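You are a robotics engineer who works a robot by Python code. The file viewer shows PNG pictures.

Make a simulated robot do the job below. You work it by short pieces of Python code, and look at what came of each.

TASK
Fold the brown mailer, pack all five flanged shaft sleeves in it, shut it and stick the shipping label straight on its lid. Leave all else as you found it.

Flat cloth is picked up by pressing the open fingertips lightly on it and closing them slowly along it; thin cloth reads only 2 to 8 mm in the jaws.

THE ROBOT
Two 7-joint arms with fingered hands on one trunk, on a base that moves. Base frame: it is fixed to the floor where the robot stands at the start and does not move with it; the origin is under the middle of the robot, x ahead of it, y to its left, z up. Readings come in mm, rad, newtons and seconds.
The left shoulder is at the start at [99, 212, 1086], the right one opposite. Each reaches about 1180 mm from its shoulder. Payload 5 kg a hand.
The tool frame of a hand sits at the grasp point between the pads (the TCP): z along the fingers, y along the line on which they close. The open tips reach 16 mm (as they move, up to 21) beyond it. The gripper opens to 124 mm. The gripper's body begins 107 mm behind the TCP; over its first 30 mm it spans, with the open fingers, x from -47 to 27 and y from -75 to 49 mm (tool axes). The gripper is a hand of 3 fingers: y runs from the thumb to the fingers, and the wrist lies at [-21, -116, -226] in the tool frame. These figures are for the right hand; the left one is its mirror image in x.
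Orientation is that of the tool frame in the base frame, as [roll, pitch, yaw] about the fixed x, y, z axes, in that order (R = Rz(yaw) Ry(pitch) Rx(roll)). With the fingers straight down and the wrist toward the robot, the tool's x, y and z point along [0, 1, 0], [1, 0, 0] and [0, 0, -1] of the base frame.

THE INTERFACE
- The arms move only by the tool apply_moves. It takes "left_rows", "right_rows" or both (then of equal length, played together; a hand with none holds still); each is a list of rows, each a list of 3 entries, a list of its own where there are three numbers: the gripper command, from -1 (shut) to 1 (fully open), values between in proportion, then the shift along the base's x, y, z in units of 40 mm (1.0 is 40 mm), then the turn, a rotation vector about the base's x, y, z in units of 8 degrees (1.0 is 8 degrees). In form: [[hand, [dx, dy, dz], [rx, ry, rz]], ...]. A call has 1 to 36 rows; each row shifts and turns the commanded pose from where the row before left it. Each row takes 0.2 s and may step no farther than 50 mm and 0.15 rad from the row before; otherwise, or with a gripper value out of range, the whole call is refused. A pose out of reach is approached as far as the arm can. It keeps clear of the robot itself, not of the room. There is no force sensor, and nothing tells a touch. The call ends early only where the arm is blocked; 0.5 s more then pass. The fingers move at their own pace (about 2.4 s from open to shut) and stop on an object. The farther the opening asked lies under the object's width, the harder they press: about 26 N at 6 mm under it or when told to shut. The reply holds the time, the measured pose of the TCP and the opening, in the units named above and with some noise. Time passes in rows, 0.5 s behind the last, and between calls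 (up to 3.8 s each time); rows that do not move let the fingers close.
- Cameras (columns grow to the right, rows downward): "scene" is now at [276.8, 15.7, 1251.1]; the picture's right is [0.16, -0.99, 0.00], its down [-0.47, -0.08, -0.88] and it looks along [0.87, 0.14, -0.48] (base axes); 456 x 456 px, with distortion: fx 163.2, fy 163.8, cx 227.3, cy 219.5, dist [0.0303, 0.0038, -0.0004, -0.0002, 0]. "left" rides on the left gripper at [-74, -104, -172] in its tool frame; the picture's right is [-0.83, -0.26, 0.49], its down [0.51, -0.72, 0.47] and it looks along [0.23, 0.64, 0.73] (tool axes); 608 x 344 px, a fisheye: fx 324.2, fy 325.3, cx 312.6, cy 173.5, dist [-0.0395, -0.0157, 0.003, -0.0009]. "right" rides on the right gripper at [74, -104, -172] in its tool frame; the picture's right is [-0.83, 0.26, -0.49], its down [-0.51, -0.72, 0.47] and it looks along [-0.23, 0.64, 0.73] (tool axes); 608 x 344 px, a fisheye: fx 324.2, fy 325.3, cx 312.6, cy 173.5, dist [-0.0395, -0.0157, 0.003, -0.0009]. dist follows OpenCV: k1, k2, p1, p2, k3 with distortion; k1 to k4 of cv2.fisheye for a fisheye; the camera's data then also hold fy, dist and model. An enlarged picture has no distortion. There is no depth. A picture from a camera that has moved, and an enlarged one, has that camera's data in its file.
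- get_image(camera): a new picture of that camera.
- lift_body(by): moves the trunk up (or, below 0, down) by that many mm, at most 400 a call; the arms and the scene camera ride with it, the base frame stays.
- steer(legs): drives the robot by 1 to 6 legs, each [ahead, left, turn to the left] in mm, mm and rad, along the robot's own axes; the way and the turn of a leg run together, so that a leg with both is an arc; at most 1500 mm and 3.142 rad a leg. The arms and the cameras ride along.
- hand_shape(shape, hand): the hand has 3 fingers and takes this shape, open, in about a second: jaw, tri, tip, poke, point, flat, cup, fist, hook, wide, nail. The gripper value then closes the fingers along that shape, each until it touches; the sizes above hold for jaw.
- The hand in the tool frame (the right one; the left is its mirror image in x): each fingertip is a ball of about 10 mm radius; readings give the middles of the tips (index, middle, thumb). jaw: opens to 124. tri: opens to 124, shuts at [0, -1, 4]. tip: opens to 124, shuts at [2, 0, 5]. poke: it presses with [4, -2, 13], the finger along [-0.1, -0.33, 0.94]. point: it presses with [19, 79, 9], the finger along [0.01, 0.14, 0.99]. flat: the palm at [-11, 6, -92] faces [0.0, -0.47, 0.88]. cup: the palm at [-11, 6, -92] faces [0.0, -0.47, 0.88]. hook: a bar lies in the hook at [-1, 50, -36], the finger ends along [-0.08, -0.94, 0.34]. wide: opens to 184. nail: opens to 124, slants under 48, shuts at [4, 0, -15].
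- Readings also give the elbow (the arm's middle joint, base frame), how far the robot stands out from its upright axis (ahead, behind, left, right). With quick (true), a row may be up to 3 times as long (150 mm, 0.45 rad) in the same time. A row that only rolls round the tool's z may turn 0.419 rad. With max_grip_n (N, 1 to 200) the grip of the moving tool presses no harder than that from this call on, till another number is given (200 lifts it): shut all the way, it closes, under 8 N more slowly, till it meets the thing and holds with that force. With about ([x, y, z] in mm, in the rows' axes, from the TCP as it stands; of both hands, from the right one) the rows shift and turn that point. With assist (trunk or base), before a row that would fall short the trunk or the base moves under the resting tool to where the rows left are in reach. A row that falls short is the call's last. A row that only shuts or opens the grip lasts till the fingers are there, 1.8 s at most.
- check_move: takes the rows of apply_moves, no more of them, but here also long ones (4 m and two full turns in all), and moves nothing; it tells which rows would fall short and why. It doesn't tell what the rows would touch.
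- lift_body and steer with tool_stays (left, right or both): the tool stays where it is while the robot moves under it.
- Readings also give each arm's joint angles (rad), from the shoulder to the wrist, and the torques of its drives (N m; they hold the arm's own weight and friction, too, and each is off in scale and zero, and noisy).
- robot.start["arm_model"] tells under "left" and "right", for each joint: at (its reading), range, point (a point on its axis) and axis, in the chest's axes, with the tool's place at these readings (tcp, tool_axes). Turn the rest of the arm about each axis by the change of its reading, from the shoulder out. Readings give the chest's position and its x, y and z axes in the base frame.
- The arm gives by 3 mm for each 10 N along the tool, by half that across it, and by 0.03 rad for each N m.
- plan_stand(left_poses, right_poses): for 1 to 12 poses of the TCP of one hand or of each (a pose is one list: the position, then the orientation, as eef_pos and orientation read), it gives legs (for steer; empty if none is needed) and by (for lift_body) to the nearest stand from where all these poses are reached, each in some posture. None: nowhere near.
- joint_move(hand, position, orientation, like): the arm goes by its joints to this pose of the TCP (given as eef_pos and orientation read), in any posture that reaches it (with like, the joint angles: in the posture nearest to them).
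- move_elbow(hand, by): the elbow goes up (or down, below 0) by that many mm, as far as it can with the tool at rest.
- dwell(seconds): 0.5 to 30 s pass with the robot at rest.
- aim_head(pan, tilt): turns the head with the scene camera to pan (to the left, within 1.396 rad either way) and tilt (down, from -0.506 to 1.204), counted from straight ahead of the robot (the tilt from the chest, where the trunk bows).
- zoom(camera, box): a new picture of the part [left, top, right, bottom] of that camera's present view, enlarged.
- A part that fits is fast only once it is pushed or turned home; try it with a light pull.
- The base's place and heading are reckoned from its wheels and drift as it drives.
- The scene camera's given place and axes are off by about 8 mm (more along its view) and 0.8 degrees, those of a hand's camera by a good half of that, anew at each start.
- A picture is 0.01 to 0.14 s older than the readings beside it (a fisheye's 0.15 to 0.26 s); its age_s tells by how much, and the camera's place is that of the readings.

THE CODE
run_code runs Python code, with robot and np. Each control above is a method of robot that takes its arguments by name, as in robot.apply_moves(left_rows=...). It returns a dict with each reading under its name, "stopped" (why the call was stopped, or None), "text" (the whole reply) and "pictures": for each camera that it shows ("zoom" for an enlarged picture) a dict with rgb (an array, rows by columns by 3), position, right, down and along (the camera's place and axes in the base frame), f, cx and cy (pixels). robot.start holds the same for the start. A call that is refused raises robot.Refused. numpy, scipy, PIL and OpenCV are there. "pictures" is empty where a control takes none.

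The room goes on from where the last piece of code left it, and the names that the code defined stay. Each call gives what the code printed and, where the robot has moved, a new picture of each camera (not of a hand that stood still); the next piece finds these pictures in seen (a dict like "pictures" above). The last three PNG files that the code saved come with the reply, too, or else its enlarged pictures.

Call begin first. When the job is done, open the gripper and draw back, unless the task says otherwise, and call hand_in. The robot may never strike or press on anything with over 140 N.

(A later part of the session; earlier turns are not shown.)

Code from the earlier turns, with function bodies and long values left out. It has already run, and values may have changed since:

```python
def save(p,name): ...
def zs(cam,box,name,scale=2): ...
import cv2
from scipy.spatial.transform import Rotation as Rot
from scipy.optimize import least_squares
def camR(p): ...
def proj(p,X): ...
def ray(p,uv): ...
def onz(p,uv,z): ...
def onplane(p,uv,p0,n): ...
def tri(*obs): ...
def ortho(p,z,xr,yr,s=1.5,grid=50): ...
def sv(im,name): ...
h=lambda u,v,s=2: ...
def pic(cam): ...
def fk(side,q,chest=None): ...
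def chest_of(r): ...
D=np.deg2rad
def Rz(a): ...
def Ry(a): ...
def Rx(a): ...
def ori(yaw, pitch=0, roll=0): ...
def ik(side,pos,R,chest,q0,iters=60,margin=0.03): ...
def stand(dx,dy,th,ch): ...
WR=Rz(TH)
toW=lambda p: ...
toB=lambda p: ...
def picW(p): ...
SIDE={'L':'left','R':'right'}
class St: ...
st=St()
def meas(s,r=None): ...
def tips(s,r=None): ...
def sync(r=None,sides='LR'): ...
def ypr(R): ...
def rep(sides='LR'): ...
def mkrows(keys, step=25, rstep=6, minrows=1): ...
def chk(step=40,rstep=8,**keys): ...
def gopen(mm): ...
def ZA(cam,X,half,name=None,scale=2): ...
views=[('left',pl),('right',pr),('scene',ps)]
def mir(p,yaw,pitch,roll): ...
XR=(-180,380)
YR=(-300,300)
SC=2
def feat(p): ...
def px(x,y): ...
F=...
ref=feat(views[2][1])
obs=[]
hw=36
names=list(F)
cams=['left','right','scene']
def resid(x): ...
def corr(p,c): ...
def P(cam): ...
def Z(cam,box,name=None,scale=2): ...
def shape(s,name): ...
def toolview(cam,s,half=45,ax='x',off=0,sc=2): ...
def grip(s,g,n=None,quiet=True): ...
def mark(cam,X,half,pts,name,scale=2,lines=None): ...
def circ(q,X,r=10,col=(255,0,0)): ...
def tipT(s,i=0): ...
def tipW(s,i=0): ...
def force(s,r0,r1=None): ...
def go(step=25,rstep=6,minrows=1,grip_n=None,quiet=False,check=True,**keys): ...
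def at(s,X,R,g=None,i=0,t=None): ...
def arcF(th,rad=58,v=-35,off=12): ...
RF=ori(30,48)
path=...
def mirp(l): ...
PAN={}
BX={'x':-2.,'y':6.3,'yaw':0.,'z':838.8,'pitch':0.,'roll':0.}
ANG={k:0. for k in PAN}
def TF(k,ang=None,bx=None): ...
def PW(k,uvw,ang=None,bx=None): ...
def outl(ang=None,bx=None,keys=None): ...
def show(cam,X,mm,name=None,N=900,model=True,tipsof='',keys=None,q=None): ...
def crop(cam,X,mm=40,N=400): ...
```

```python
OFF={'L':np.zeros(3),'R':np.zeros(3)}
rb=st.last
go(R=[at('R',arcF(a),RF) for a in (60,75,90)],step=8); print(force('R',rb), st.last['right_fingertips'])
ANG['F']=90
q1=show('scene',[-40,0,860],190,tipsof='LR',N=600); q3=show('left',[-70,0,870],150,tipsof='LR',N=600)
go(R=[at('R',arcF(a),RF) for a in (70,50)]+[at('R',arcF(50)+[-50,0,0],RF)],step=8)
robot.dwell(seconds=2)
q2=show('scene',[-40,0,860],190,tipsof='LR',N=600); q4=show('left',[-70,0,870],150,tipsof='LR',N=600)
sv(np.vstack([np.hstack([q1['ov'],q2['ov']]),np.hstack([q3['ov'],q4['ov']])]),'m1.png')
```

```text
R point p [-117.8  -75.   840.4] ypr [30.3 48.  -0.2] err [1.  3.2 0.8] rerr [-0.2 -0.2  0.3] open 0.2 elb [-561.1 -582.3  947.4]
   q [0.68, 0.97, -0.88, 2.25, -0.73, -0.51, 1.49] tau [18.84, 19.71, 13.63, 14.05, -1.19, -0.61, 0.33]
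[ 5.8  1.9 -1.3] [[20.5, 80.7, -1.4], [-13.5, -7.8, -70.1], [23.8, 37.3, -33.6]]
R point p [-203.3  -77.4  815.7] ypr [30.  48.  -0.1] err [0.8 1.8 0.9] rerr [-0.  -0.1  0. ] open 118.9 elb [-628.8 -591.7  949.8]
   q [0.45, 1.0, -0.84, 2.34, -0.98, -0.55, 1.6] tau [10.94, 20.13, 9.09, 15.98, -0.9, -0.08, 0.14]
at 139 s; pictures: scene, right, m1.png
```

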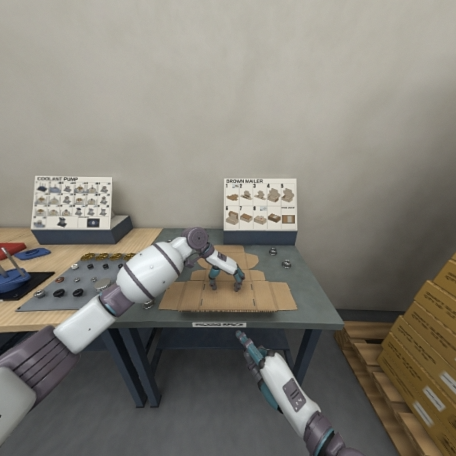

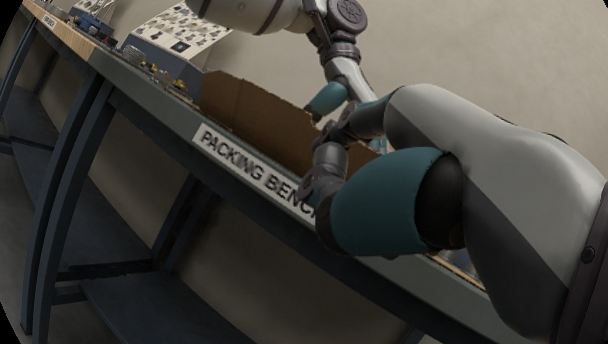

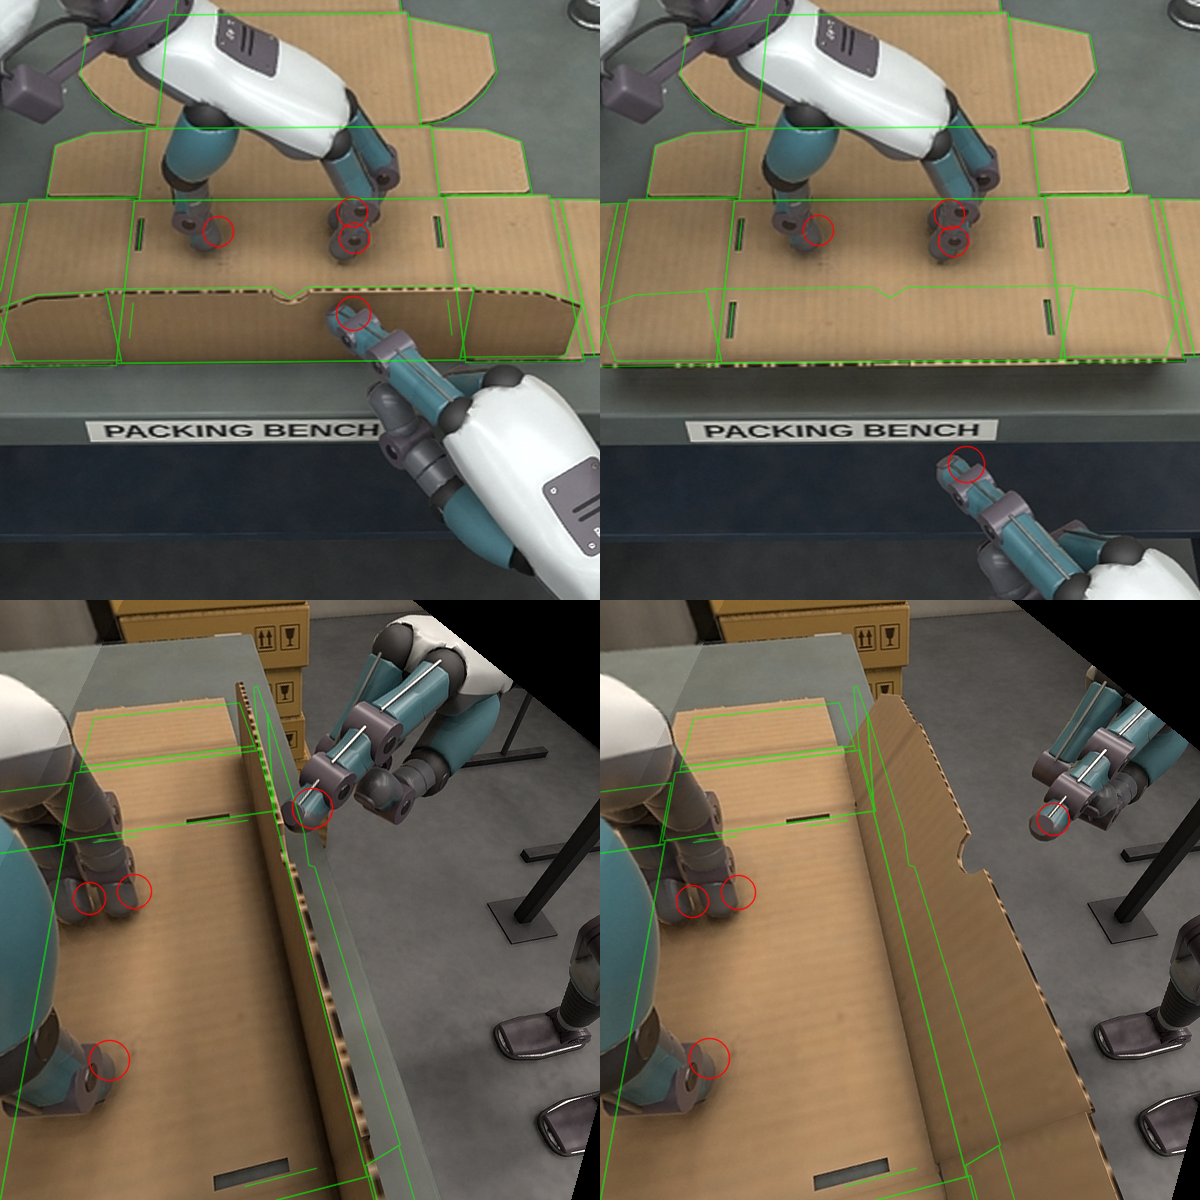

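```python
ANG['F']=55
V2=[]
def addview(c):
    r=robot.dwell(seconds=0.5); st.last=r
    p0=picW(pic(c)); V2.append((c,p0,r))
    u,v=proj(p0,[30,0,840])[0]; H,Wd=p0['rgb'].shape[:2]; half=172 if c!='scene' else 65
    u=int(np.clip(u,half,Wd-half)); v=int(np.clip(v,half,H-half))
    V2.append((c,picW(robot.zoom(camera=c,box=[u-half,v-half,u+half,v+half])['pictures']['zoom']),r))
addview('left')
go(L=[([25,10,960],None)],quiet=True); addview('left')
for p,y,pi,ro in [([100,60,980],-120,0,0),([60,100,1000],-70,0,25),([40,80,950],-60,-20,-10),([-40,120,960],-30,20,0),([0,60,1000],30,-10,0),([0,200,1060],0,0,0)]:
    go(L=[(p,ori(y,pi,ro))],quiet=True); addview('left')
go(L=[([-20,260,1060],ori(0))],quiet=True)
addview('scene')
go(R=[at('R',[-170,-100,900],ori(30,40)),([-120,-150,940],ori(30,20))],quiet=True)
shape('R','jaw')
for p,y,pi,ro in [([-40,-120,960],30,20,0),([25,-10,950],90,0,0),([100,-60,980],120,0,0),([60,-100,1000],70,0,-25),([40,-80,950],60,-20,10),([0,-60,1000],-30,-10,0),([0,-200,1060],0,0,0)]:
    go(R=[(p,ori(y,pi,ro))],quiet=True); addview('right')
addview('scene'); print(len(V2))
```

```text
34
at 184 s; pictures: scene, right, left, 291_zoom.png, 296_zoom.png, 299_zoom.png
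```

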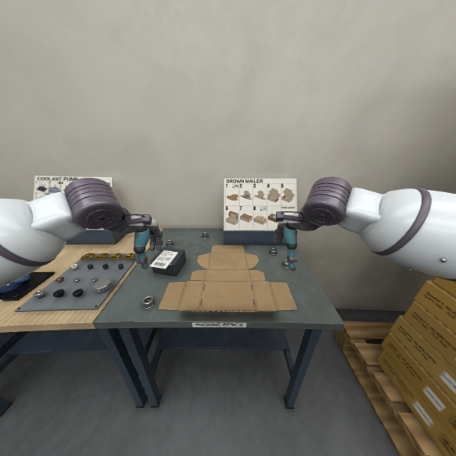

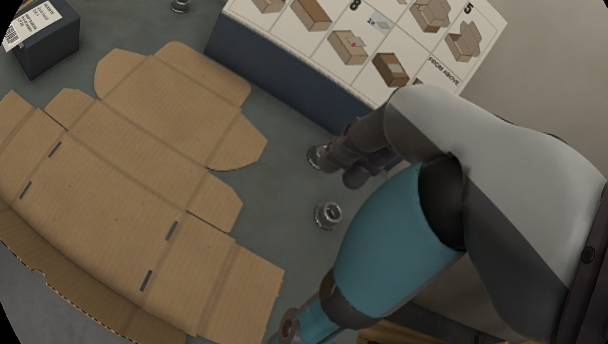

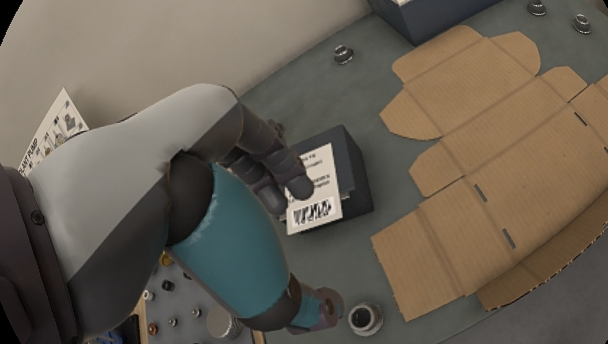

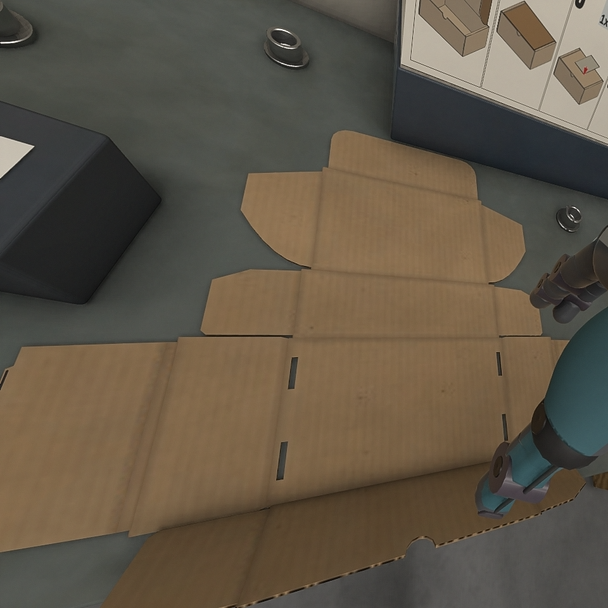

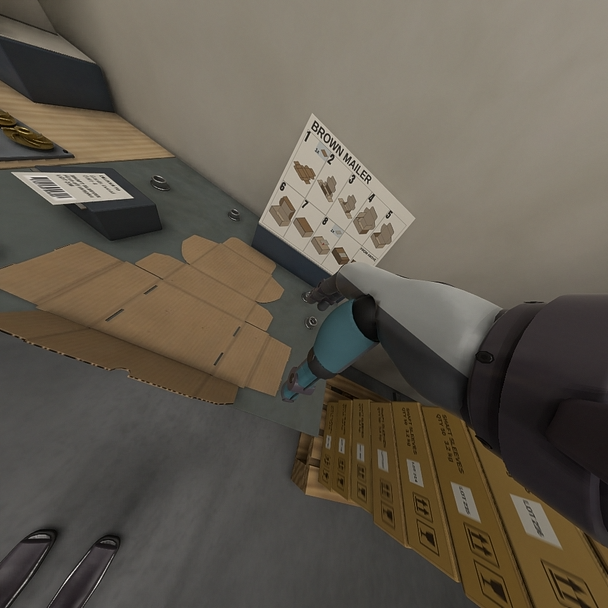

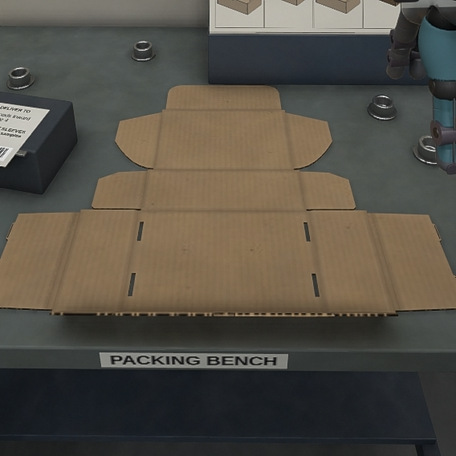

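```python
n1=len(views) if 'n1' not in globals() else n1
views=views[:n1]+[(c,p) for c,p,r in V2]; obs=[o for o in obs if o[0]<n1]
for vi in range(n1,len(views)):
    c,p=views[vi]; f=feat(p); n=0
    for k,(x_,y_) in F.items():
        if k in('notch','eLF','eRF','jL','jR'): continue
        u,v=px(x_,y_); T=ref[v-hw:v+hw+1,u-hw:u+hw+1]; m=26
        if v-hw-m<0 or u-hw-m<0: continue
        Wn=f[v-hw-m:v+hw+m+1,u-hw-m:u+hw+m+1]
        if Wn.shape!=(2*(hw+m)+1,)*2: continue
        res=cv2.matchTemplate(Wn,T,cv2.TM_CCOEFF_NORMED); _,mx,_,(a,b)=cv2.minMaxLoc(res)
        if mx<(0.8 if k[0]=='s' else 0.94) or not(0<a<2*m and 0<b<2*m): continue
        da=(res[b,a-1]-res[b,a+1])/(2*(res[b,a-1]-2*mx+res[b,a+1])); db=(res[b-1,a]-res[b+1,a])/(2*(res[b-1,a]-2*mx+res[b+1,a]))
        X=np.array([XR[1]-(v+b+db-m)/SC,YR[1]-(u+a+da-m)/SC,840.]); d=X-p['position']; obs.append((vi,k,camR(p)@(d/np.linalg.norm(d)))); n+=1
    print(vi,c,n,end='; ')
CR=np.array([camR(p) for c,p in views]); CP=np.array([p['position'] for c,p in views]); CI=np.array([cams.index(c) for c,p in views])
OV=np.array([o[0] for o in obs]); OK=np.array([names.index(o[1]) for o in obs]); OD=np.array([o[2] for o in obs]); nF=len(names)
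def resid(x):
    C=x[:18].reshape(3,6); Xs=x[18:18+3*nF].reshape(-1,3); V=x[18+3*nF:].reshape(-1,6); e=C[CI]+V
    Rs=np.einsum('vji,vjk->vik',CR,Rot.from_rotvec(D(e[:,3:])).as_matrix()); Os=CP+np.einsum('vji,vj->vi',CR,e[:,:3])
    d=np.einsum('oij,oj->oi',Rs[OV],OD); w=Xs[OK]-Os[OV]; out=(w-d*(w*d).sum(1)[:,None])/0.5
    return np.r_[out.ravel(),(C/np.array([[3,3,3,.4,.4,.4]]*2+[[6,6,8,.7,.7,.7]])).ravel(),(V/[.5,.5,.5,.1,.1,.1]).ravel(),(Xs[:,2]-Xs[:,2].mean())/1]
x0=np.r_[np.zeros(18),np.array([[*F[k],840] for k in names]).ravel(),np.zeros(6*len(views))]
sol=least_squares(resid,x0,max_nfev=10); sol=least_squares(resid,sol.x,loss='soft_l1',max_nfev=30); x=sol.x
CAL2=dict(zip(cams,x[:18].reshape(3,6))); print(); print({k:np.round(v,2).tolist() for k,v in CAL2.items()})
for k,X in list(zip(names,x[18:18+3*nF].reshape(-1,3)))[:14]: print(k,X)
V=x[18+3*nF:].reshape(-1,6); print(np.sqrt(np.mean(resid(x)[:3*len(obs)]**2))*.5, np.std(V,0)*10)
print(np.round(np.c_[np.arange(len(V)),V*[1,1,1,10,10,10]][n1::2],1))
```

```text
30 left 1; 31 left 2; 32 left 3; 33 left 3; 34 left 0; 35 left 0; 36 left 13; 37 left 13; 38 left 10; 39 left 10; 40 left 12; 41 left 12; 42 left 13; 43 left 14; 44 left 16; 45 left 17; 46 scene 14; 47 scene 17; 48 right 11; 49 right 12; 50 right 3; 51 right 3; 52 right 6; 53 right 9; 54 right 13; 55 right 14; 56 right 9; 57 right 9; 58 right 16; 59 right 16; 60 right 17; 61 right 17; 62 scene 14; 63 scene 17; 
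{'left': [-0.04, -1.0, -0.71, 0.02, 0.58, 0.06], 'right': [-1.98, -3.43, 2.51, -0.27, 0.61, 0.05], 'scene': [5.64, -4.09, 15.86, -0.4, 0.12, -0.01]}
sLB [ 37.4 101.8 842.8]
sLF [-35.4 101.9 843. ]
sRB [  36.9 -100.8  842.9]
sRF [ -36.3 -101.   842.9]
notch [-132.9    0.8  842.5]
eLF [-124.8  170.   843.3]
eRF [-124.9 -168.3  843.8]
eLB [124.5 169.1 843.6]
eRB [ 123.6 -168.7  843.2]
dL [245.6 159.6 843.6]
dR [ 245.7 -160.1  843.5]
tL [335.   85.4 843.5]
tR [335.  -86.3 843.9]
fLB [17578.1 22103.1   843.1]
0.46898651036290573 [4.4 2.8 5.4 1.  0.9 1.1]
[[30.   0.6 -0.2 -0.1  0.4  1.3  0.1]
 [32.   0.2  0.2  0.  -0.7  0.4  0.1]
 [34.  -0.   0.  -0.   0.   0.  -0. ]
 [36.   0.   0.2 -0.3  0.1  0.5  1.6]
 [38.   0.1  0.7  0.2 -0.4  0.8  2.4]
 [40.  -0.1 -0.2 -0.7  1.7  1.7  1.2]
 [42.  -0.3  0.6 -0.6  0.3 -0.   0.9]
 [44.   0.7 -0.1  0.6  0.7  1.   2.1]
 [46.   0.   0.1  0.2 -1.1  1.1  0.9]
 [48.   0.   0.3 -0.2 -2.2  0.9  0.2]
 [50.  -0.2  0.2 -0.2 -1.9 -0.1  0.5]
 [52.  -0.4 -0.  -0.   0.1 -0.8  0.8]
 [54.  -0.   0.4 -0.9 -3.3  1.3  0.2]
 [56.   0.5 -0.  -0.  -0.1  1.9  2.3]
 [58.   0.6  0.2 -0.6 -1.3  1.2  0.7]
 [60.  -1.2 -0.1 -0.1 -0.5 -1.5  1.3]
 [62.   0.   0.1  0.1 -1.1  1.1  0.8]]
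at 184 s; pictures: none, as the robot has not moved
```

```python
CAL=CAL2
k_=0.983
PAN={k:(par,None if h_ is None else (h_[0]*k_,h_[1]*k_),ax,[(u*k_,v*k_) for u,v in pl_]) for k,(par,h_,ax,pl_) in PAN.items()}
def outl(ang=None,bx=None,keys=None):
    L=[]
    for k in (keys or PAN):
        pl=np.array(PAN[k][3]+PAN[k][3][:1],float); pl=np.vstack([np.linspace(a,b,6) for a,b in zip(pl[:-1],pl[1:])]); L.append(PW(k,pl,ang,bx))
    if keys is None or 'base' in keys:
        for a in (-36.5,36.5):
            for b in (-101.4,101.4): L.append(PW('base',[(a-14.3,b,1),(a+14.3,b,1)],ang,bx))
    return L
BX.update(x=0.7,y=0.5,z=841.7)
p=corr(views[5][1],'right'); im=ortho(p,843,(-160,160),(-280,120),3,grid=0); im=np.clip(im*1.3,0,255).astype('uint8'); sv(im,'o2.png')
p=corr(views[2][1],'scene'); im=ortho(p,843,(-170,370),(-290,290),2)
for l in outl({k:0 for k in PAN}): cv2.polylines(im,[np.round(np.c_[(290-l[:,1])*2,(370-l[:,0])*2]*8).astype('int32')],False,(0,255,0),1,cv2.LINE_AA,3)
sv(im,'o1.png')
for s in 'LR':
    pass
q=show('scene',[100,0,843],420,'o3.png',tipsof='LR',N=1100)
```

```text
at 184 s; pictures: o2.png, o1.png, o3.png
```

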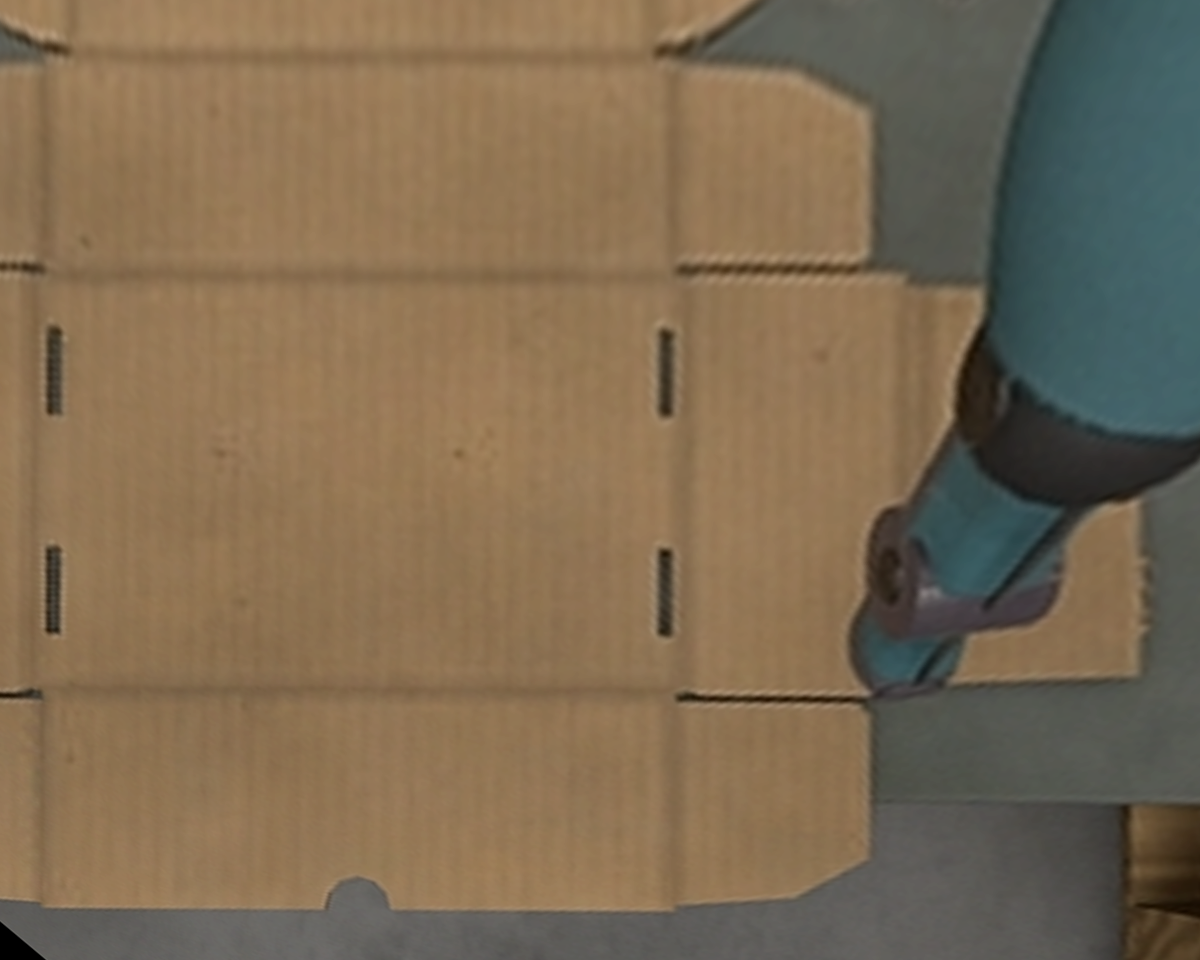

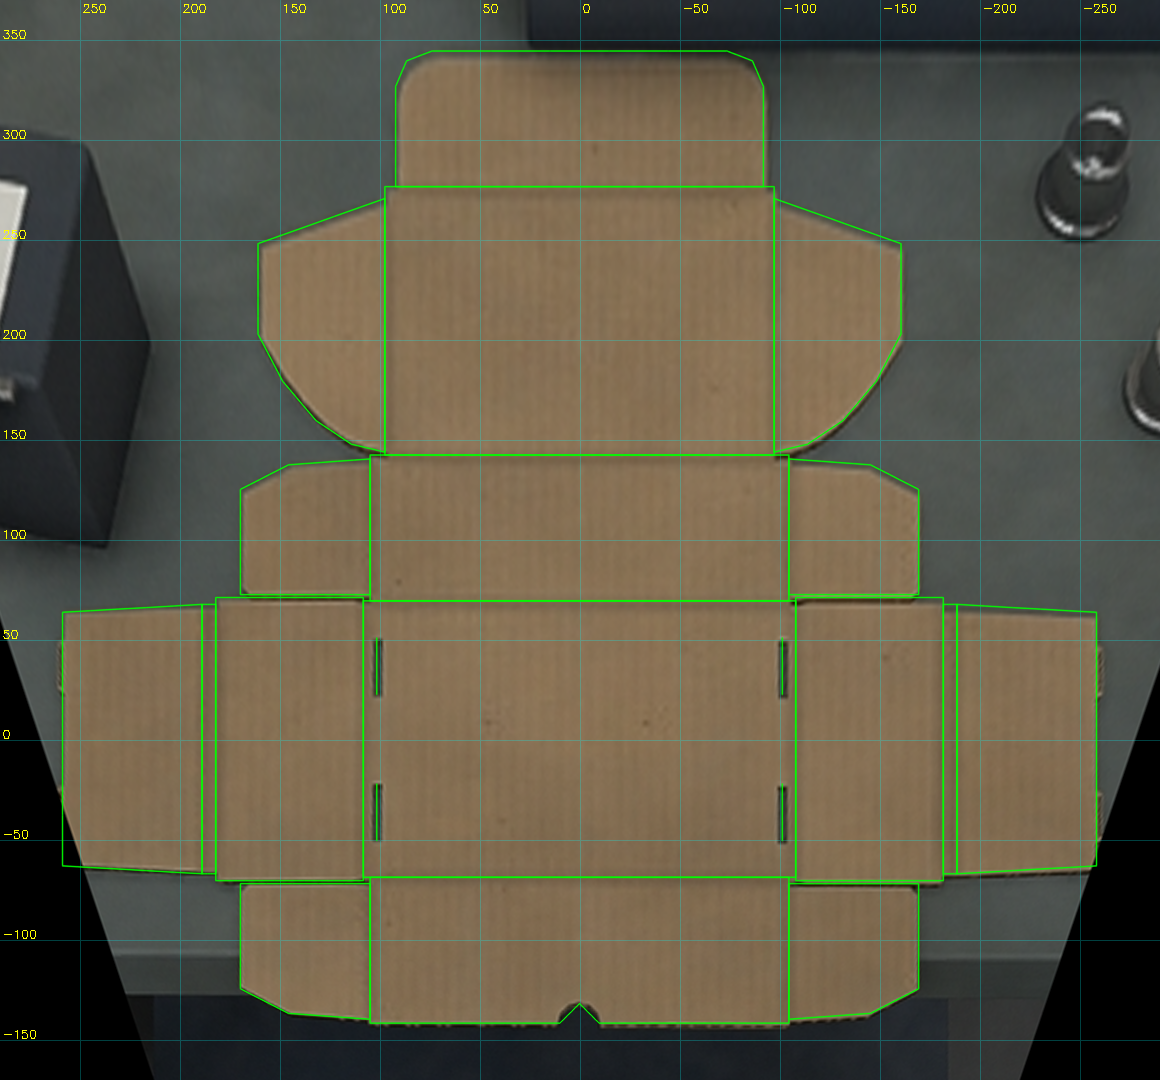

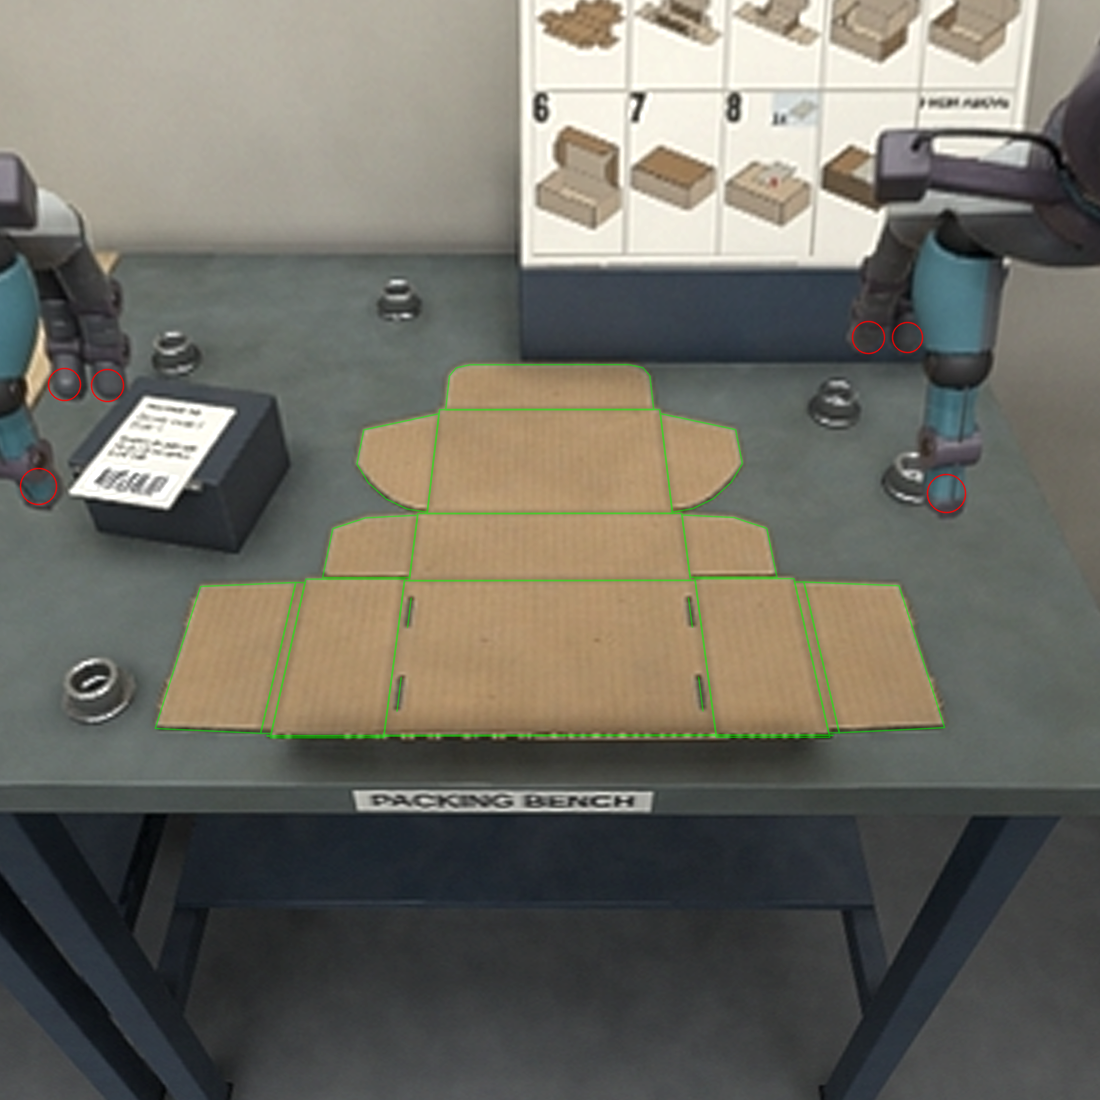

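```python
ZT=840.
def handcaps(sh,op=124):
    f=np.clip(op/124,0,1); m=lambda a,b:np.array(b,float)+(np.array(a,float)-np.array(b,float))*f
    if sh in('jaw','tip','tri'):
        th=[m((5,-56,-62),(5,-38,-58)),m((2,-68,-20),(2,-23,-17)),m((0,-72,2),(0,-11,4))]
        ix=[m((8,57,-43),(8,42,-38)),m((8,68,-12),(8,25,-6)),m((9,71,4),(8,10,5))]
        mi=[m((-18,80,-50),(-18,58,-42)),m((-17,81,-14),(-17,32,-10)),m((-16,72,5),(-16,10,5))]
        if sh=='tip': mi=[(-18,40,-38),(-15,5,-38),(-13,-4,-56)]; ix[2]=m((2,71,6),(2,10,6))
    elif sh=='point': th=[(15,-20,-68),(22,18,-40),(24,38,-32)]; ix=[(13,56,-45),(16,68,-13),(19,77,1)]; mi=[(-18,35,-38),(-15,5,-42),(-14,-8,-68)]
    elif sh=='poke': th=[(8,-53,-62),(10,-23,-30),(12,0,-46)]; ix=[(4,27,-42),(3,18,-10),(3,9,6)]; mi=[(-18,45,-38),(-15,10,-35),(-12,-3,-56)]
    elif sh=='flat': th=[(35,4,-88),(48,45,-68),(57,65,-56)]; ix=[(8,80,-60),(11,104,-37),(14,117,-26)]; mi=[(-18,88,-58),(-16,111,-32),(-15,122,-16)]
    C=[('wrist',(-21,-116,-226),(-21,-116,-226),52),('wrist',(-21,-116,-226),(-21,-72,-168),34),('cam',(74,-104,-172),(74,-110,-180),20),('cam',(74,-110,-180),(0,-120,-230),14),
       ('palm',(-20,-55,-145),(-20,32,-105),19),('palm',(0,-55,-145),(6,32,-105),19),
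       ('th0',(12,-36,-118),th[0],18),('th1',th[0],th[1],12.5),('th2',th[1],th[2],10.5),
       ('ix0',(6,42,-100),ix[0],11.5),('ix1',ix[0],ix[1],10.5),('ix2',ix[1],ix[2],10),('mi0',(-21,45,-100),mi[0],11.5),('mi1',mi[0],mi[1],10.5),('mi2',mi[1],mi[2],10)]
    Pn=[];Rn=[];Nn=[]
    for n,a,b,r in C:
        a=np.array(a,float);b=np.array(b,float);k=max(2,int(np.linalg.norm(b-a)/6))
        for t in np.linspace(0,1,k): Pn.append(a+(b-a)*t);Rn.append(r);Nn.append(n)
    return np.array(Pn),np.array(Rn,float),Nn
def handW(s,p,R,sh,op=124):
    Pn,Rn,Nn=handcaps(sh,op)
    if s=='L': Pn=Pn*[-1,1,1]
    return Pn@R.T+p,Rn,Nn
def dpoly(Q,pl):
    pl=np.array(pl,float); a=pl; b=np.roll(pl,-1,0); d=b-a
    t=np.clip(((Q[:,None,:2]-a)*d).sum(2)/(d*d).sum(1),0,1); e=np.linalg.norm(Q[:,None,:2]-(a+t[...,None]*d),axis=2).min(1)
    x,y=Q[:,0:1],Q[:,1:2]; c=((a[:,1]>y)!=(b[:,1]>y))&(x<(d[:,0])*(y-a[:,1])/np.where(d[:,1]==0,1e-9,d[:,1])+a[:,0]); ins=c.sum(1)%2==1
    return np.hypot(np.where(ins,0,e),Q[:,2])
def dbox(X,c,hs,yaw=0):
    q=np.abs((X-np.array(c))@Rz(yaw))-np.array(hs); return np.linalg.norm(np.maximum(q,0),axis=1)+np.minimum(q.max(1),0)
OBS={'table':((200,30,825),(306,435,15),0),'stand':((430,-190,1040),(85,220,200),0)}
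def clear(s,p,R,sh,op=124,ang=None,bx=None,other=None,lim=12,skip=()):
    X,Rn,Nn=handW(s,p,R,sh,op); out=[]
    for k in PAN:
        if k in skip: continue
        Rk,t=TF(k,ang,bx); d=dpoly((X-t)@Rk,PAN[k][3])-Rn-1.5; i=d.argmin(); out.append((d[i],k,Nn[i]))
    for k,(c,hs,yw) in OBS.items():
        if k in skip: continue
        d=dbox(X,c,hs,yw)-Rn; i=d.argmin(); out.append((d[i],k,Nn[i]))
    if other is not None:
        X2,R2,N2=handW(*other); d=np.linalg.norm(X[:,None]-X2[None],axis=2)-Rn[:,None]-R2[None]; i,j=np.unravel_index(d.argmin(),d.shape); out.append((d[i,j],'other:'+N2[j],Nn[i]))
    return ' '.join('%s/%s:%.0f'%(k,n,d) for d,k,n in sorted(out) if d<lim)
p=corr(views[0][1],'left')
q=crop('left',np.array([160,290,880.]),110,800); sv(q['rgb'],'m1.png'); qL=q
q=crop('scene',np.array([160,290,880.]),110,800); sv(q['rgb'],'m2.png'); qS=q
sv(ortho(ZA('scene',[200,0,840],110),ZT,(-150,560),(-450,500),1.2),'o1.png')
```

```text
at 184 s; pictures: m1.png, m2.png, o1.png
```

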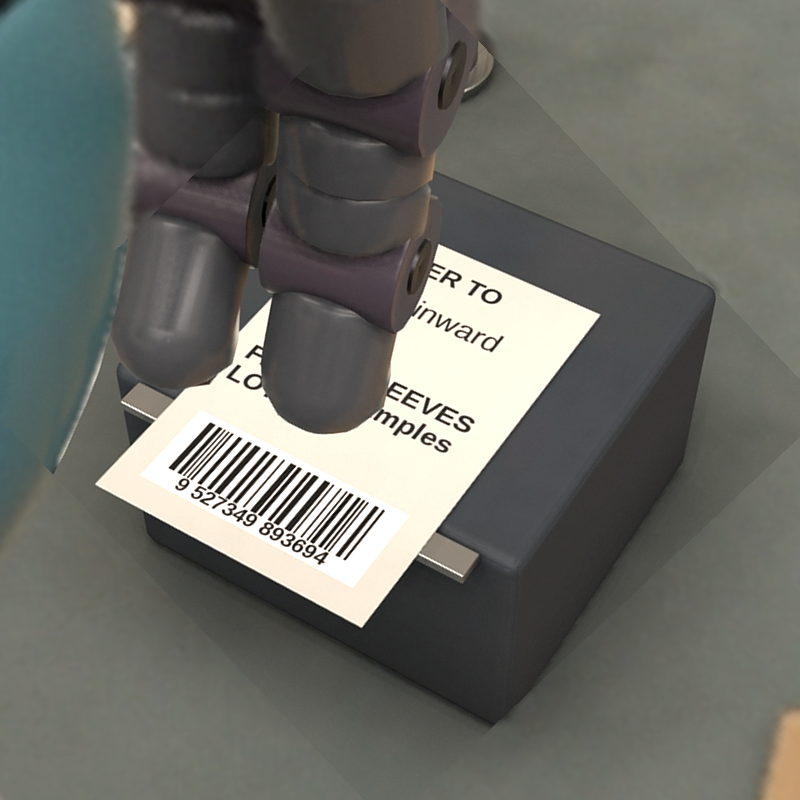

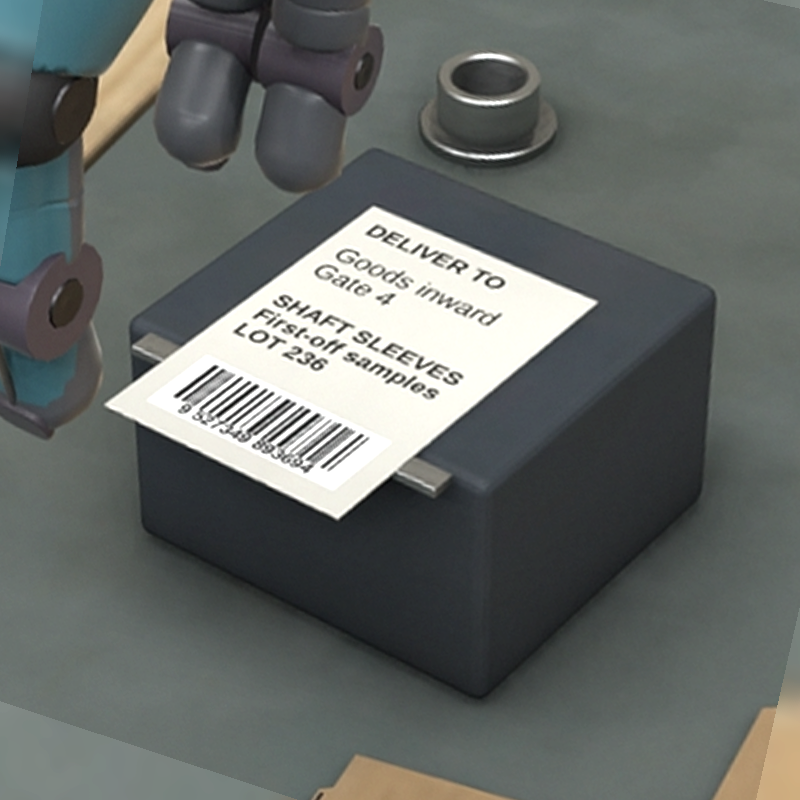

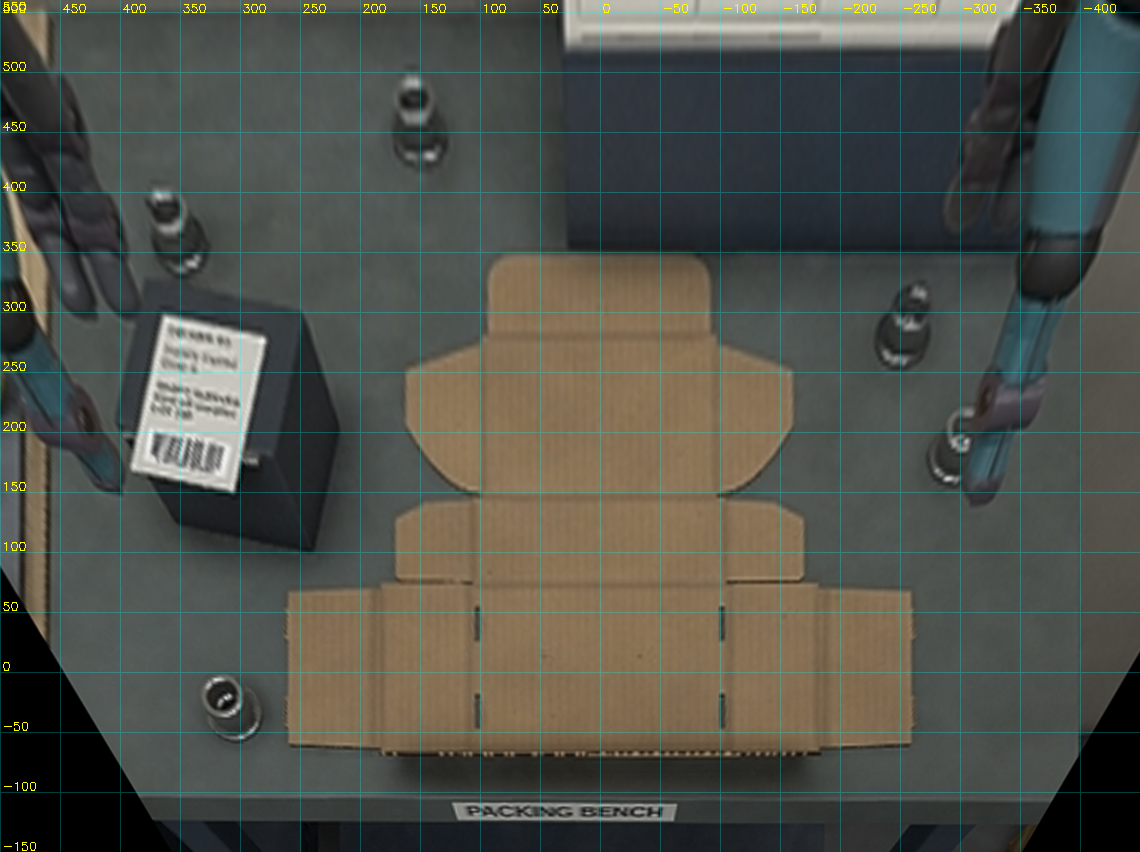

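```python
for n,a,b in [('labFL',(95,484),(105,405)),('labFR',(363,627),(339,519)),('labBR',(600,314),(598,301)),('topFR',(514,570),(485,490)),('topBR',(712,290),(714,290)),('botFR',(497,723),(483,697))]:
    print(n,tri((qL,a),(qS,b)))
OBS['disp']=((160,284,873),(53,59,34),-12); OBS['label']=((125,292,906),(55,40,2),-12)
SLV={'S1':(-34,305),'S2':(275,-250),'S3':(178,-294),'S4':(443,150),'S5':(353,348)}
for k,(a,b) in SLV.items(): OBS[k]=((a,b,853),(20,20,13),0)
def frame(fw,nw,s='R',f=(0,.72,.69)):
    # rotation taking tool dir f to world fw and the tool's palm normal (perp. to f in the y-z plane) to nw
    f=np.array(f,float);f/=np.linalg.norm(f); n=np.array([0,-f[2],f[1]]); fw=np.array(fw,float);fw/=np.linalg.norm(fw); nw=np.array(nw,float); nw=nw-fw*(nw@fw); nw/=np.linalg.norm(nw)
    return np.c_[fw,nw,np.cross(fw,nw)]@np.c_[f,n,np.cross(f,n)].T
def padB(th,rho,v,slope,inpl,off=12,hx=None):
    t=D(th); e=np.array([np.cos(t),0,np.sin(t)]); n=np.array([-np.sin(t),0,np.cos(t)]); H=PW('base',[69.1,0]) if hx is None else np.array(hx,float)
    fw=np.array([0,1.,0])*np.cos(D(inpl))-e*np.sin(D(inpl)); fw=fw*np.cos(D(slope))-n*np.sin(D(slope))
    R=frame(fw,n); X=H+e*rho-n*off+[0,v,0]; return X-R@np.array([-15,122,-16.]),R
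HX=[49,0,841.7]; bx=dict(BX,x=-20)
ch=chest_of(st.last); q=st.last['right_joint angles']
hold=([-38,10,856],ori(-90,0,35))
for th,rho,sl,ip in [(18,115,12,0),(25,105,5,0),(35,85,0,0),(50,60,-5,8),(70,56,-8,16),(90,56,-8,20),(110,56,-8,22),(122,56,-8,25)]:
    p,R=padB(th,rho,-85,sl,ip,hx=HX); a=dict(ANG,B=th); q,e=ik('right',toB(p),WR@R,ch,q,iters=200)
    print(th,p,'ik %.1f'%e,np.round(q,1),'elb',toW(fk('right',q,ch)[2][3]),'|',clear('R',p,R,'flat',ang=a,bx=bx,other=('L',*hold,'jaw',70)),'| L:',clear('L',*hold,'jaw',70,ang=a,bx=bx))
```

```text
labFL (array([ 78.3, 335. , 921.1]), [0.5, 0.5])
labFR (array([ 64.6, 262.8, 918.9]), [0.7, 0.7])
labBR (array([175.2, 240. , 918.1]), [1.0, 1.0])
topFR (array([ 93. , 236.8, 915.7]), [0.9, 0.9])
topBR (array([197.9, 215.4, 914.2]), [1.1, 1.1])
botFR (array([ 94.5, 237.4, 844.3]), [1.6, 1.6])
18 [ 142.4 -140.4  975. ] ik 0.0 [ 1.4  0.6 -0.9  1.   2.6 -1.3  1.2] elb [-301.7 -453.8 1006.9] | DR/ix0:-13 lid/mi2:0 | L: base/ix2:-6 table/ix2:-3
25 [ 119.6 -153.4  974.3] ik 0.0 [ 1.4  0.6 -0.9  0.9  2.6 -1.4  1. ] elb [-307.2 -444.7  989.6] | DR/th2:-7 lid/mi2:0 | L: base/ix2:-6 table/ix2:-3
35 [  82.8 -162.   967.8] ik 0.0 [ 1.3  0.6 -0.8  0.9  2.6 -1.5  0.8] elb [-319.9 -445.2  973.5] | DR/th2:-11 table/wrist:-4 lid/mi2:0 B/mi2:5 eBR/mi1:8 | L: base/ix2:-6 table/ix2:-3
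50 [  45.8 -167.2  957.5] ik 0.2 [ 1.4  0.6 -0.8  0.9  2.5 -1.7  0.6] elb [-301.4 -432.2  985.8] | DR/th2:-7 B/mi2:0 lid/ix2:5 eBR/mi1:6 table/wrist:8 | L: base/ix2:-6 table/ix2:-3
70 [  13.6 -167.   955.8] ik 0.0 [ 1.4  0.6 -0.9  1.   2.4 -1.7  0.3] elb [-300.1 -449.8 1005. ] | DR/th1:-5 B/mi2:0 lid/ix2:6 eBR/mi1:6 | L: base/ix2:-6 table/ix2:-3
90 [ -23.3 -164.1  942.4] ik 0.1 [ 1.4  0.7 -0.8  1.2  2.3 -1.6  0.1] elb [-336.6 -496.1 1007.1] | DR/th1:-6 B/mi2:0 lid/ix2:6 eBR/mi1:7 | L: base/ix2:-6 table/ix2:-3
110 [ -54.3 -162.5  914.2] ik 0.1 [ 1.3  0.8 -0.8  1.5  2.1 -1.4 -0.1] elb [-383.1 -535.  1002. ] | DR/th1:-7 B/mi2:0 lid/ix2:6 eBR/mi1:7 | L: base/ix2:-6 table/ix2:-3
122 [ -69.3 -159.9  894.5] ik 0.0 [ 1.2  0.9 -0.8  1.6  2.  -1.2 -0.2] elb [-414.4 -557.9 1002.5] | DR/th1:-8 B/mi2:0 lid/ix2:6 eBR/mi1:7 | L: base/ix2:-6 table/ix2:-3
at 184 s; pictures: none, as the robot has not moved
```

```python
OBS['disp']=((160,284,878),(53,59,38),-12); OBS['label']=((125,292,919),(57,40,2),-12)
def padB(th,rho,v,slope,inpl,off=12,hx=None,tw=15):
    t=D(th); e=np.array([np.cos(t),0,np.sin(t)]); n=np.array([-np.sin(t),0,np.cos(t)]); H=PW('base',[69.1,0]) if hx is None else np.array(hx,float)
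    fw=np.array([0,1.,0])*np.cos(D(inpl))-e*np.sin(D(inpl)); fw=fw*np.cos(D(slope))-n*np.sin(D(slope))
    R=frame(fw,n*np.cos(D(tw))+e*np.sin(D(tw))); X=H+e*rho-n*off+[0,v,0]; return X-R@np.array([-15,122,-16.]),R
def pinchF(a,rad=54,v=45,hx=None):
    H=PW('base',[-69.1,0]) if hx is None else np.array(hx,float); t=D(a)
    return H+np.array([-rad*np.cos(t),v,rad*np.sin(t)]),ori(0,90-a)
print(clear('L',*pinchF(55),'jaw',45))
go(L=[(pinchF(55,140,100)[0]+[30,0,20],ori(0,25),gopen(45)),pinchF(55,100),pinchF(55,54)])
st.last=robot.dwell(seconds=.5)
show('scene',[-70,30,870],130,'m1.png',tipsof='L',N=700); show('right',[-70,30,870],130,'m2.png',tipsof='L',N=700);
```

```text
L jaw p [-100.6   44.2  886.9] ypr [ 0.1 34.7 -0.1] err [-1.3 -1.3  1. ] rerr [-0.1  0.3  0.1] open 45.2 elb [-356.7  507.5  983.2]
   q [1.35, 0.72, -1.47, 2.35, -0.32, -1.6, 1.48] tau [30.09, 5.35, 11.52, 10.63, -1.93, 0.59, 0.41]
at 188 s; pictures: scene, left, m1.png, m2.png
```

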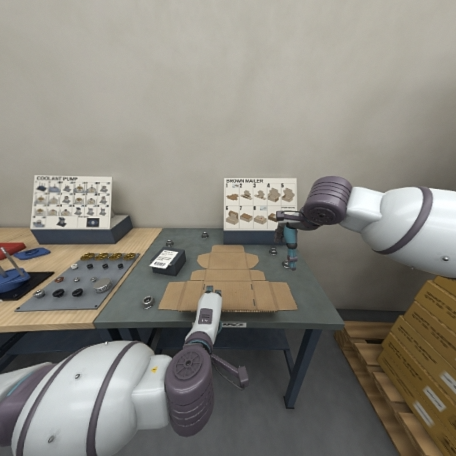

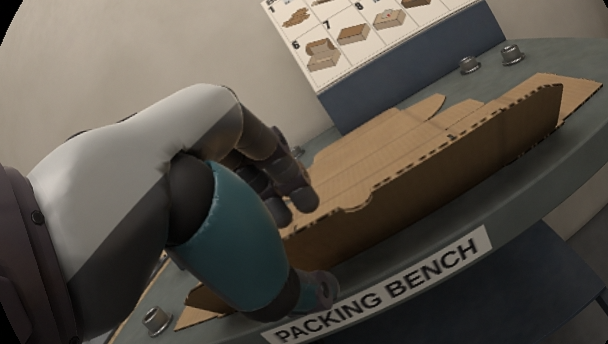

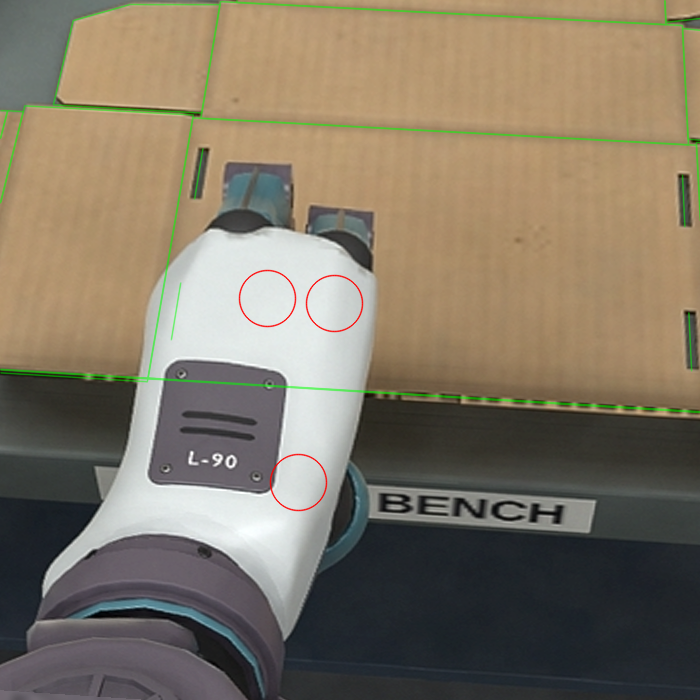

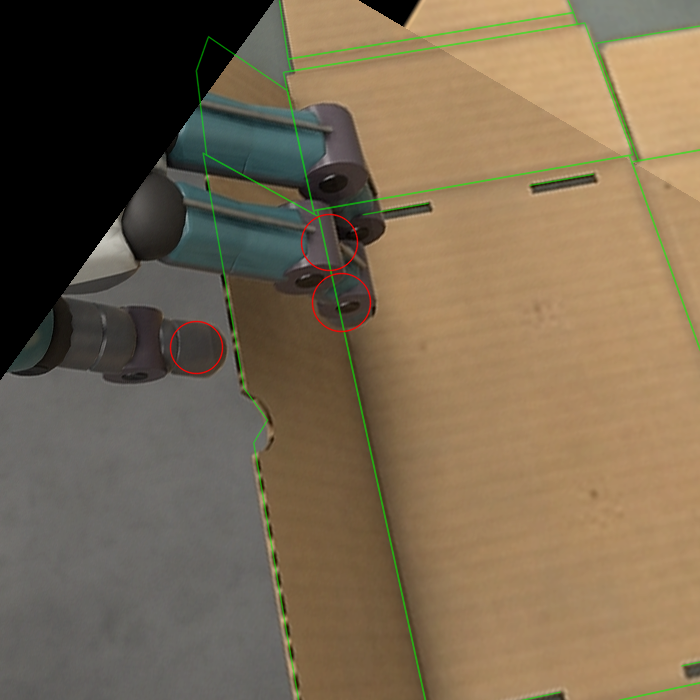

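```python
grip('L',-1,n=20,quiet=False)
p,R=st.cmd['L']; go(L=[(p+[-20,0,0],R)],step=7); BX['x']-=20
shape('R','flat')
def pathclear(s,keys,sh=None,op=124,lim=12,other=True,step=20,rstep=8,skip=(),every=False):
    rows,poses=mkrows({s:keys},step,rstep); sh=sh or st.last[SIDE[s]+'_shape']; o='L' if s=='R' else 'R'
    oth=(o,*meas(o),st.last[SIDE[o]+'_shape'],st.last[SIDE[o]+'_opening']) if other else None; worst={}
    for i,(p,R,g) in enumerate(poses[s]):
        c=clear(s,p,R,sh,(g+1)*62,other=oth,lim=lim,skip=skip)
        if every and c: print(i,c)
        for w in c.split():
            k,d=w.rsplit(':',1); k0=k.split('/')[0]
            if k0 not in worst or float(d)<worst[k0][0]: worst[k0]=(float(d),k,i)
    print(s,len(poses[s]),'rows; close:',' '.join('%s:%.0f@%d'%(k,d,i) for d,k,i in sorted(worst.values())))
def up(pr,d): return (pr[0]+np.array(d,float),)+tuple(pr[1:])
k1=[up(padB(90,60,-190,20,30),[60,0,120]),up(padB(50,100,-200,15,10),[0,0,70]),up(padB(18,115,-200,12,0),[0,0,40])]
pathclear('R',k1,lim=30)
go(R=k1)
show('scene',[100,-50,860],330,'m1.png',tipsof='LR');
```

```text
0.0 [[-9.9, 3.4, 4.6], [15.4, 4.9, 4.8], [0.6, -12.9, 2.5]] None
L jaw p [-120.2   46.5  888.5] ypr [ 0.1 34.9 -0.2] err [-0.9  1.   2.6] rerr [-0.2  0.1  0.1] open 0.0 elb [-361.   508.6  981.3]
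   q [1.33, 0.72, -1.49, 2.39, -0.35, -1.63, 1.48] tau [28.92, 4.88, 10.94, 10.89, -1.65, 0.47, 0.34]
R 22 rows; close: 
R flat p [ 171.2 -255.1 1014.2] ypr [ -93.  -124.8    2.9] err [ 2.2  1.3 -1.6] rerr [-0.   0.1  0.2] open 0.0 elb [-299.6 -468.  1026.8]
   q [1.45, 0.64, -0.76, 0.8, 2.48, -1.53, 1.46] tau [43.34, 13.93, 11.33, 9.66, 1.69, -0.06, -0.36]
at 198 s; pictures: scene, right, left, m1.png
```

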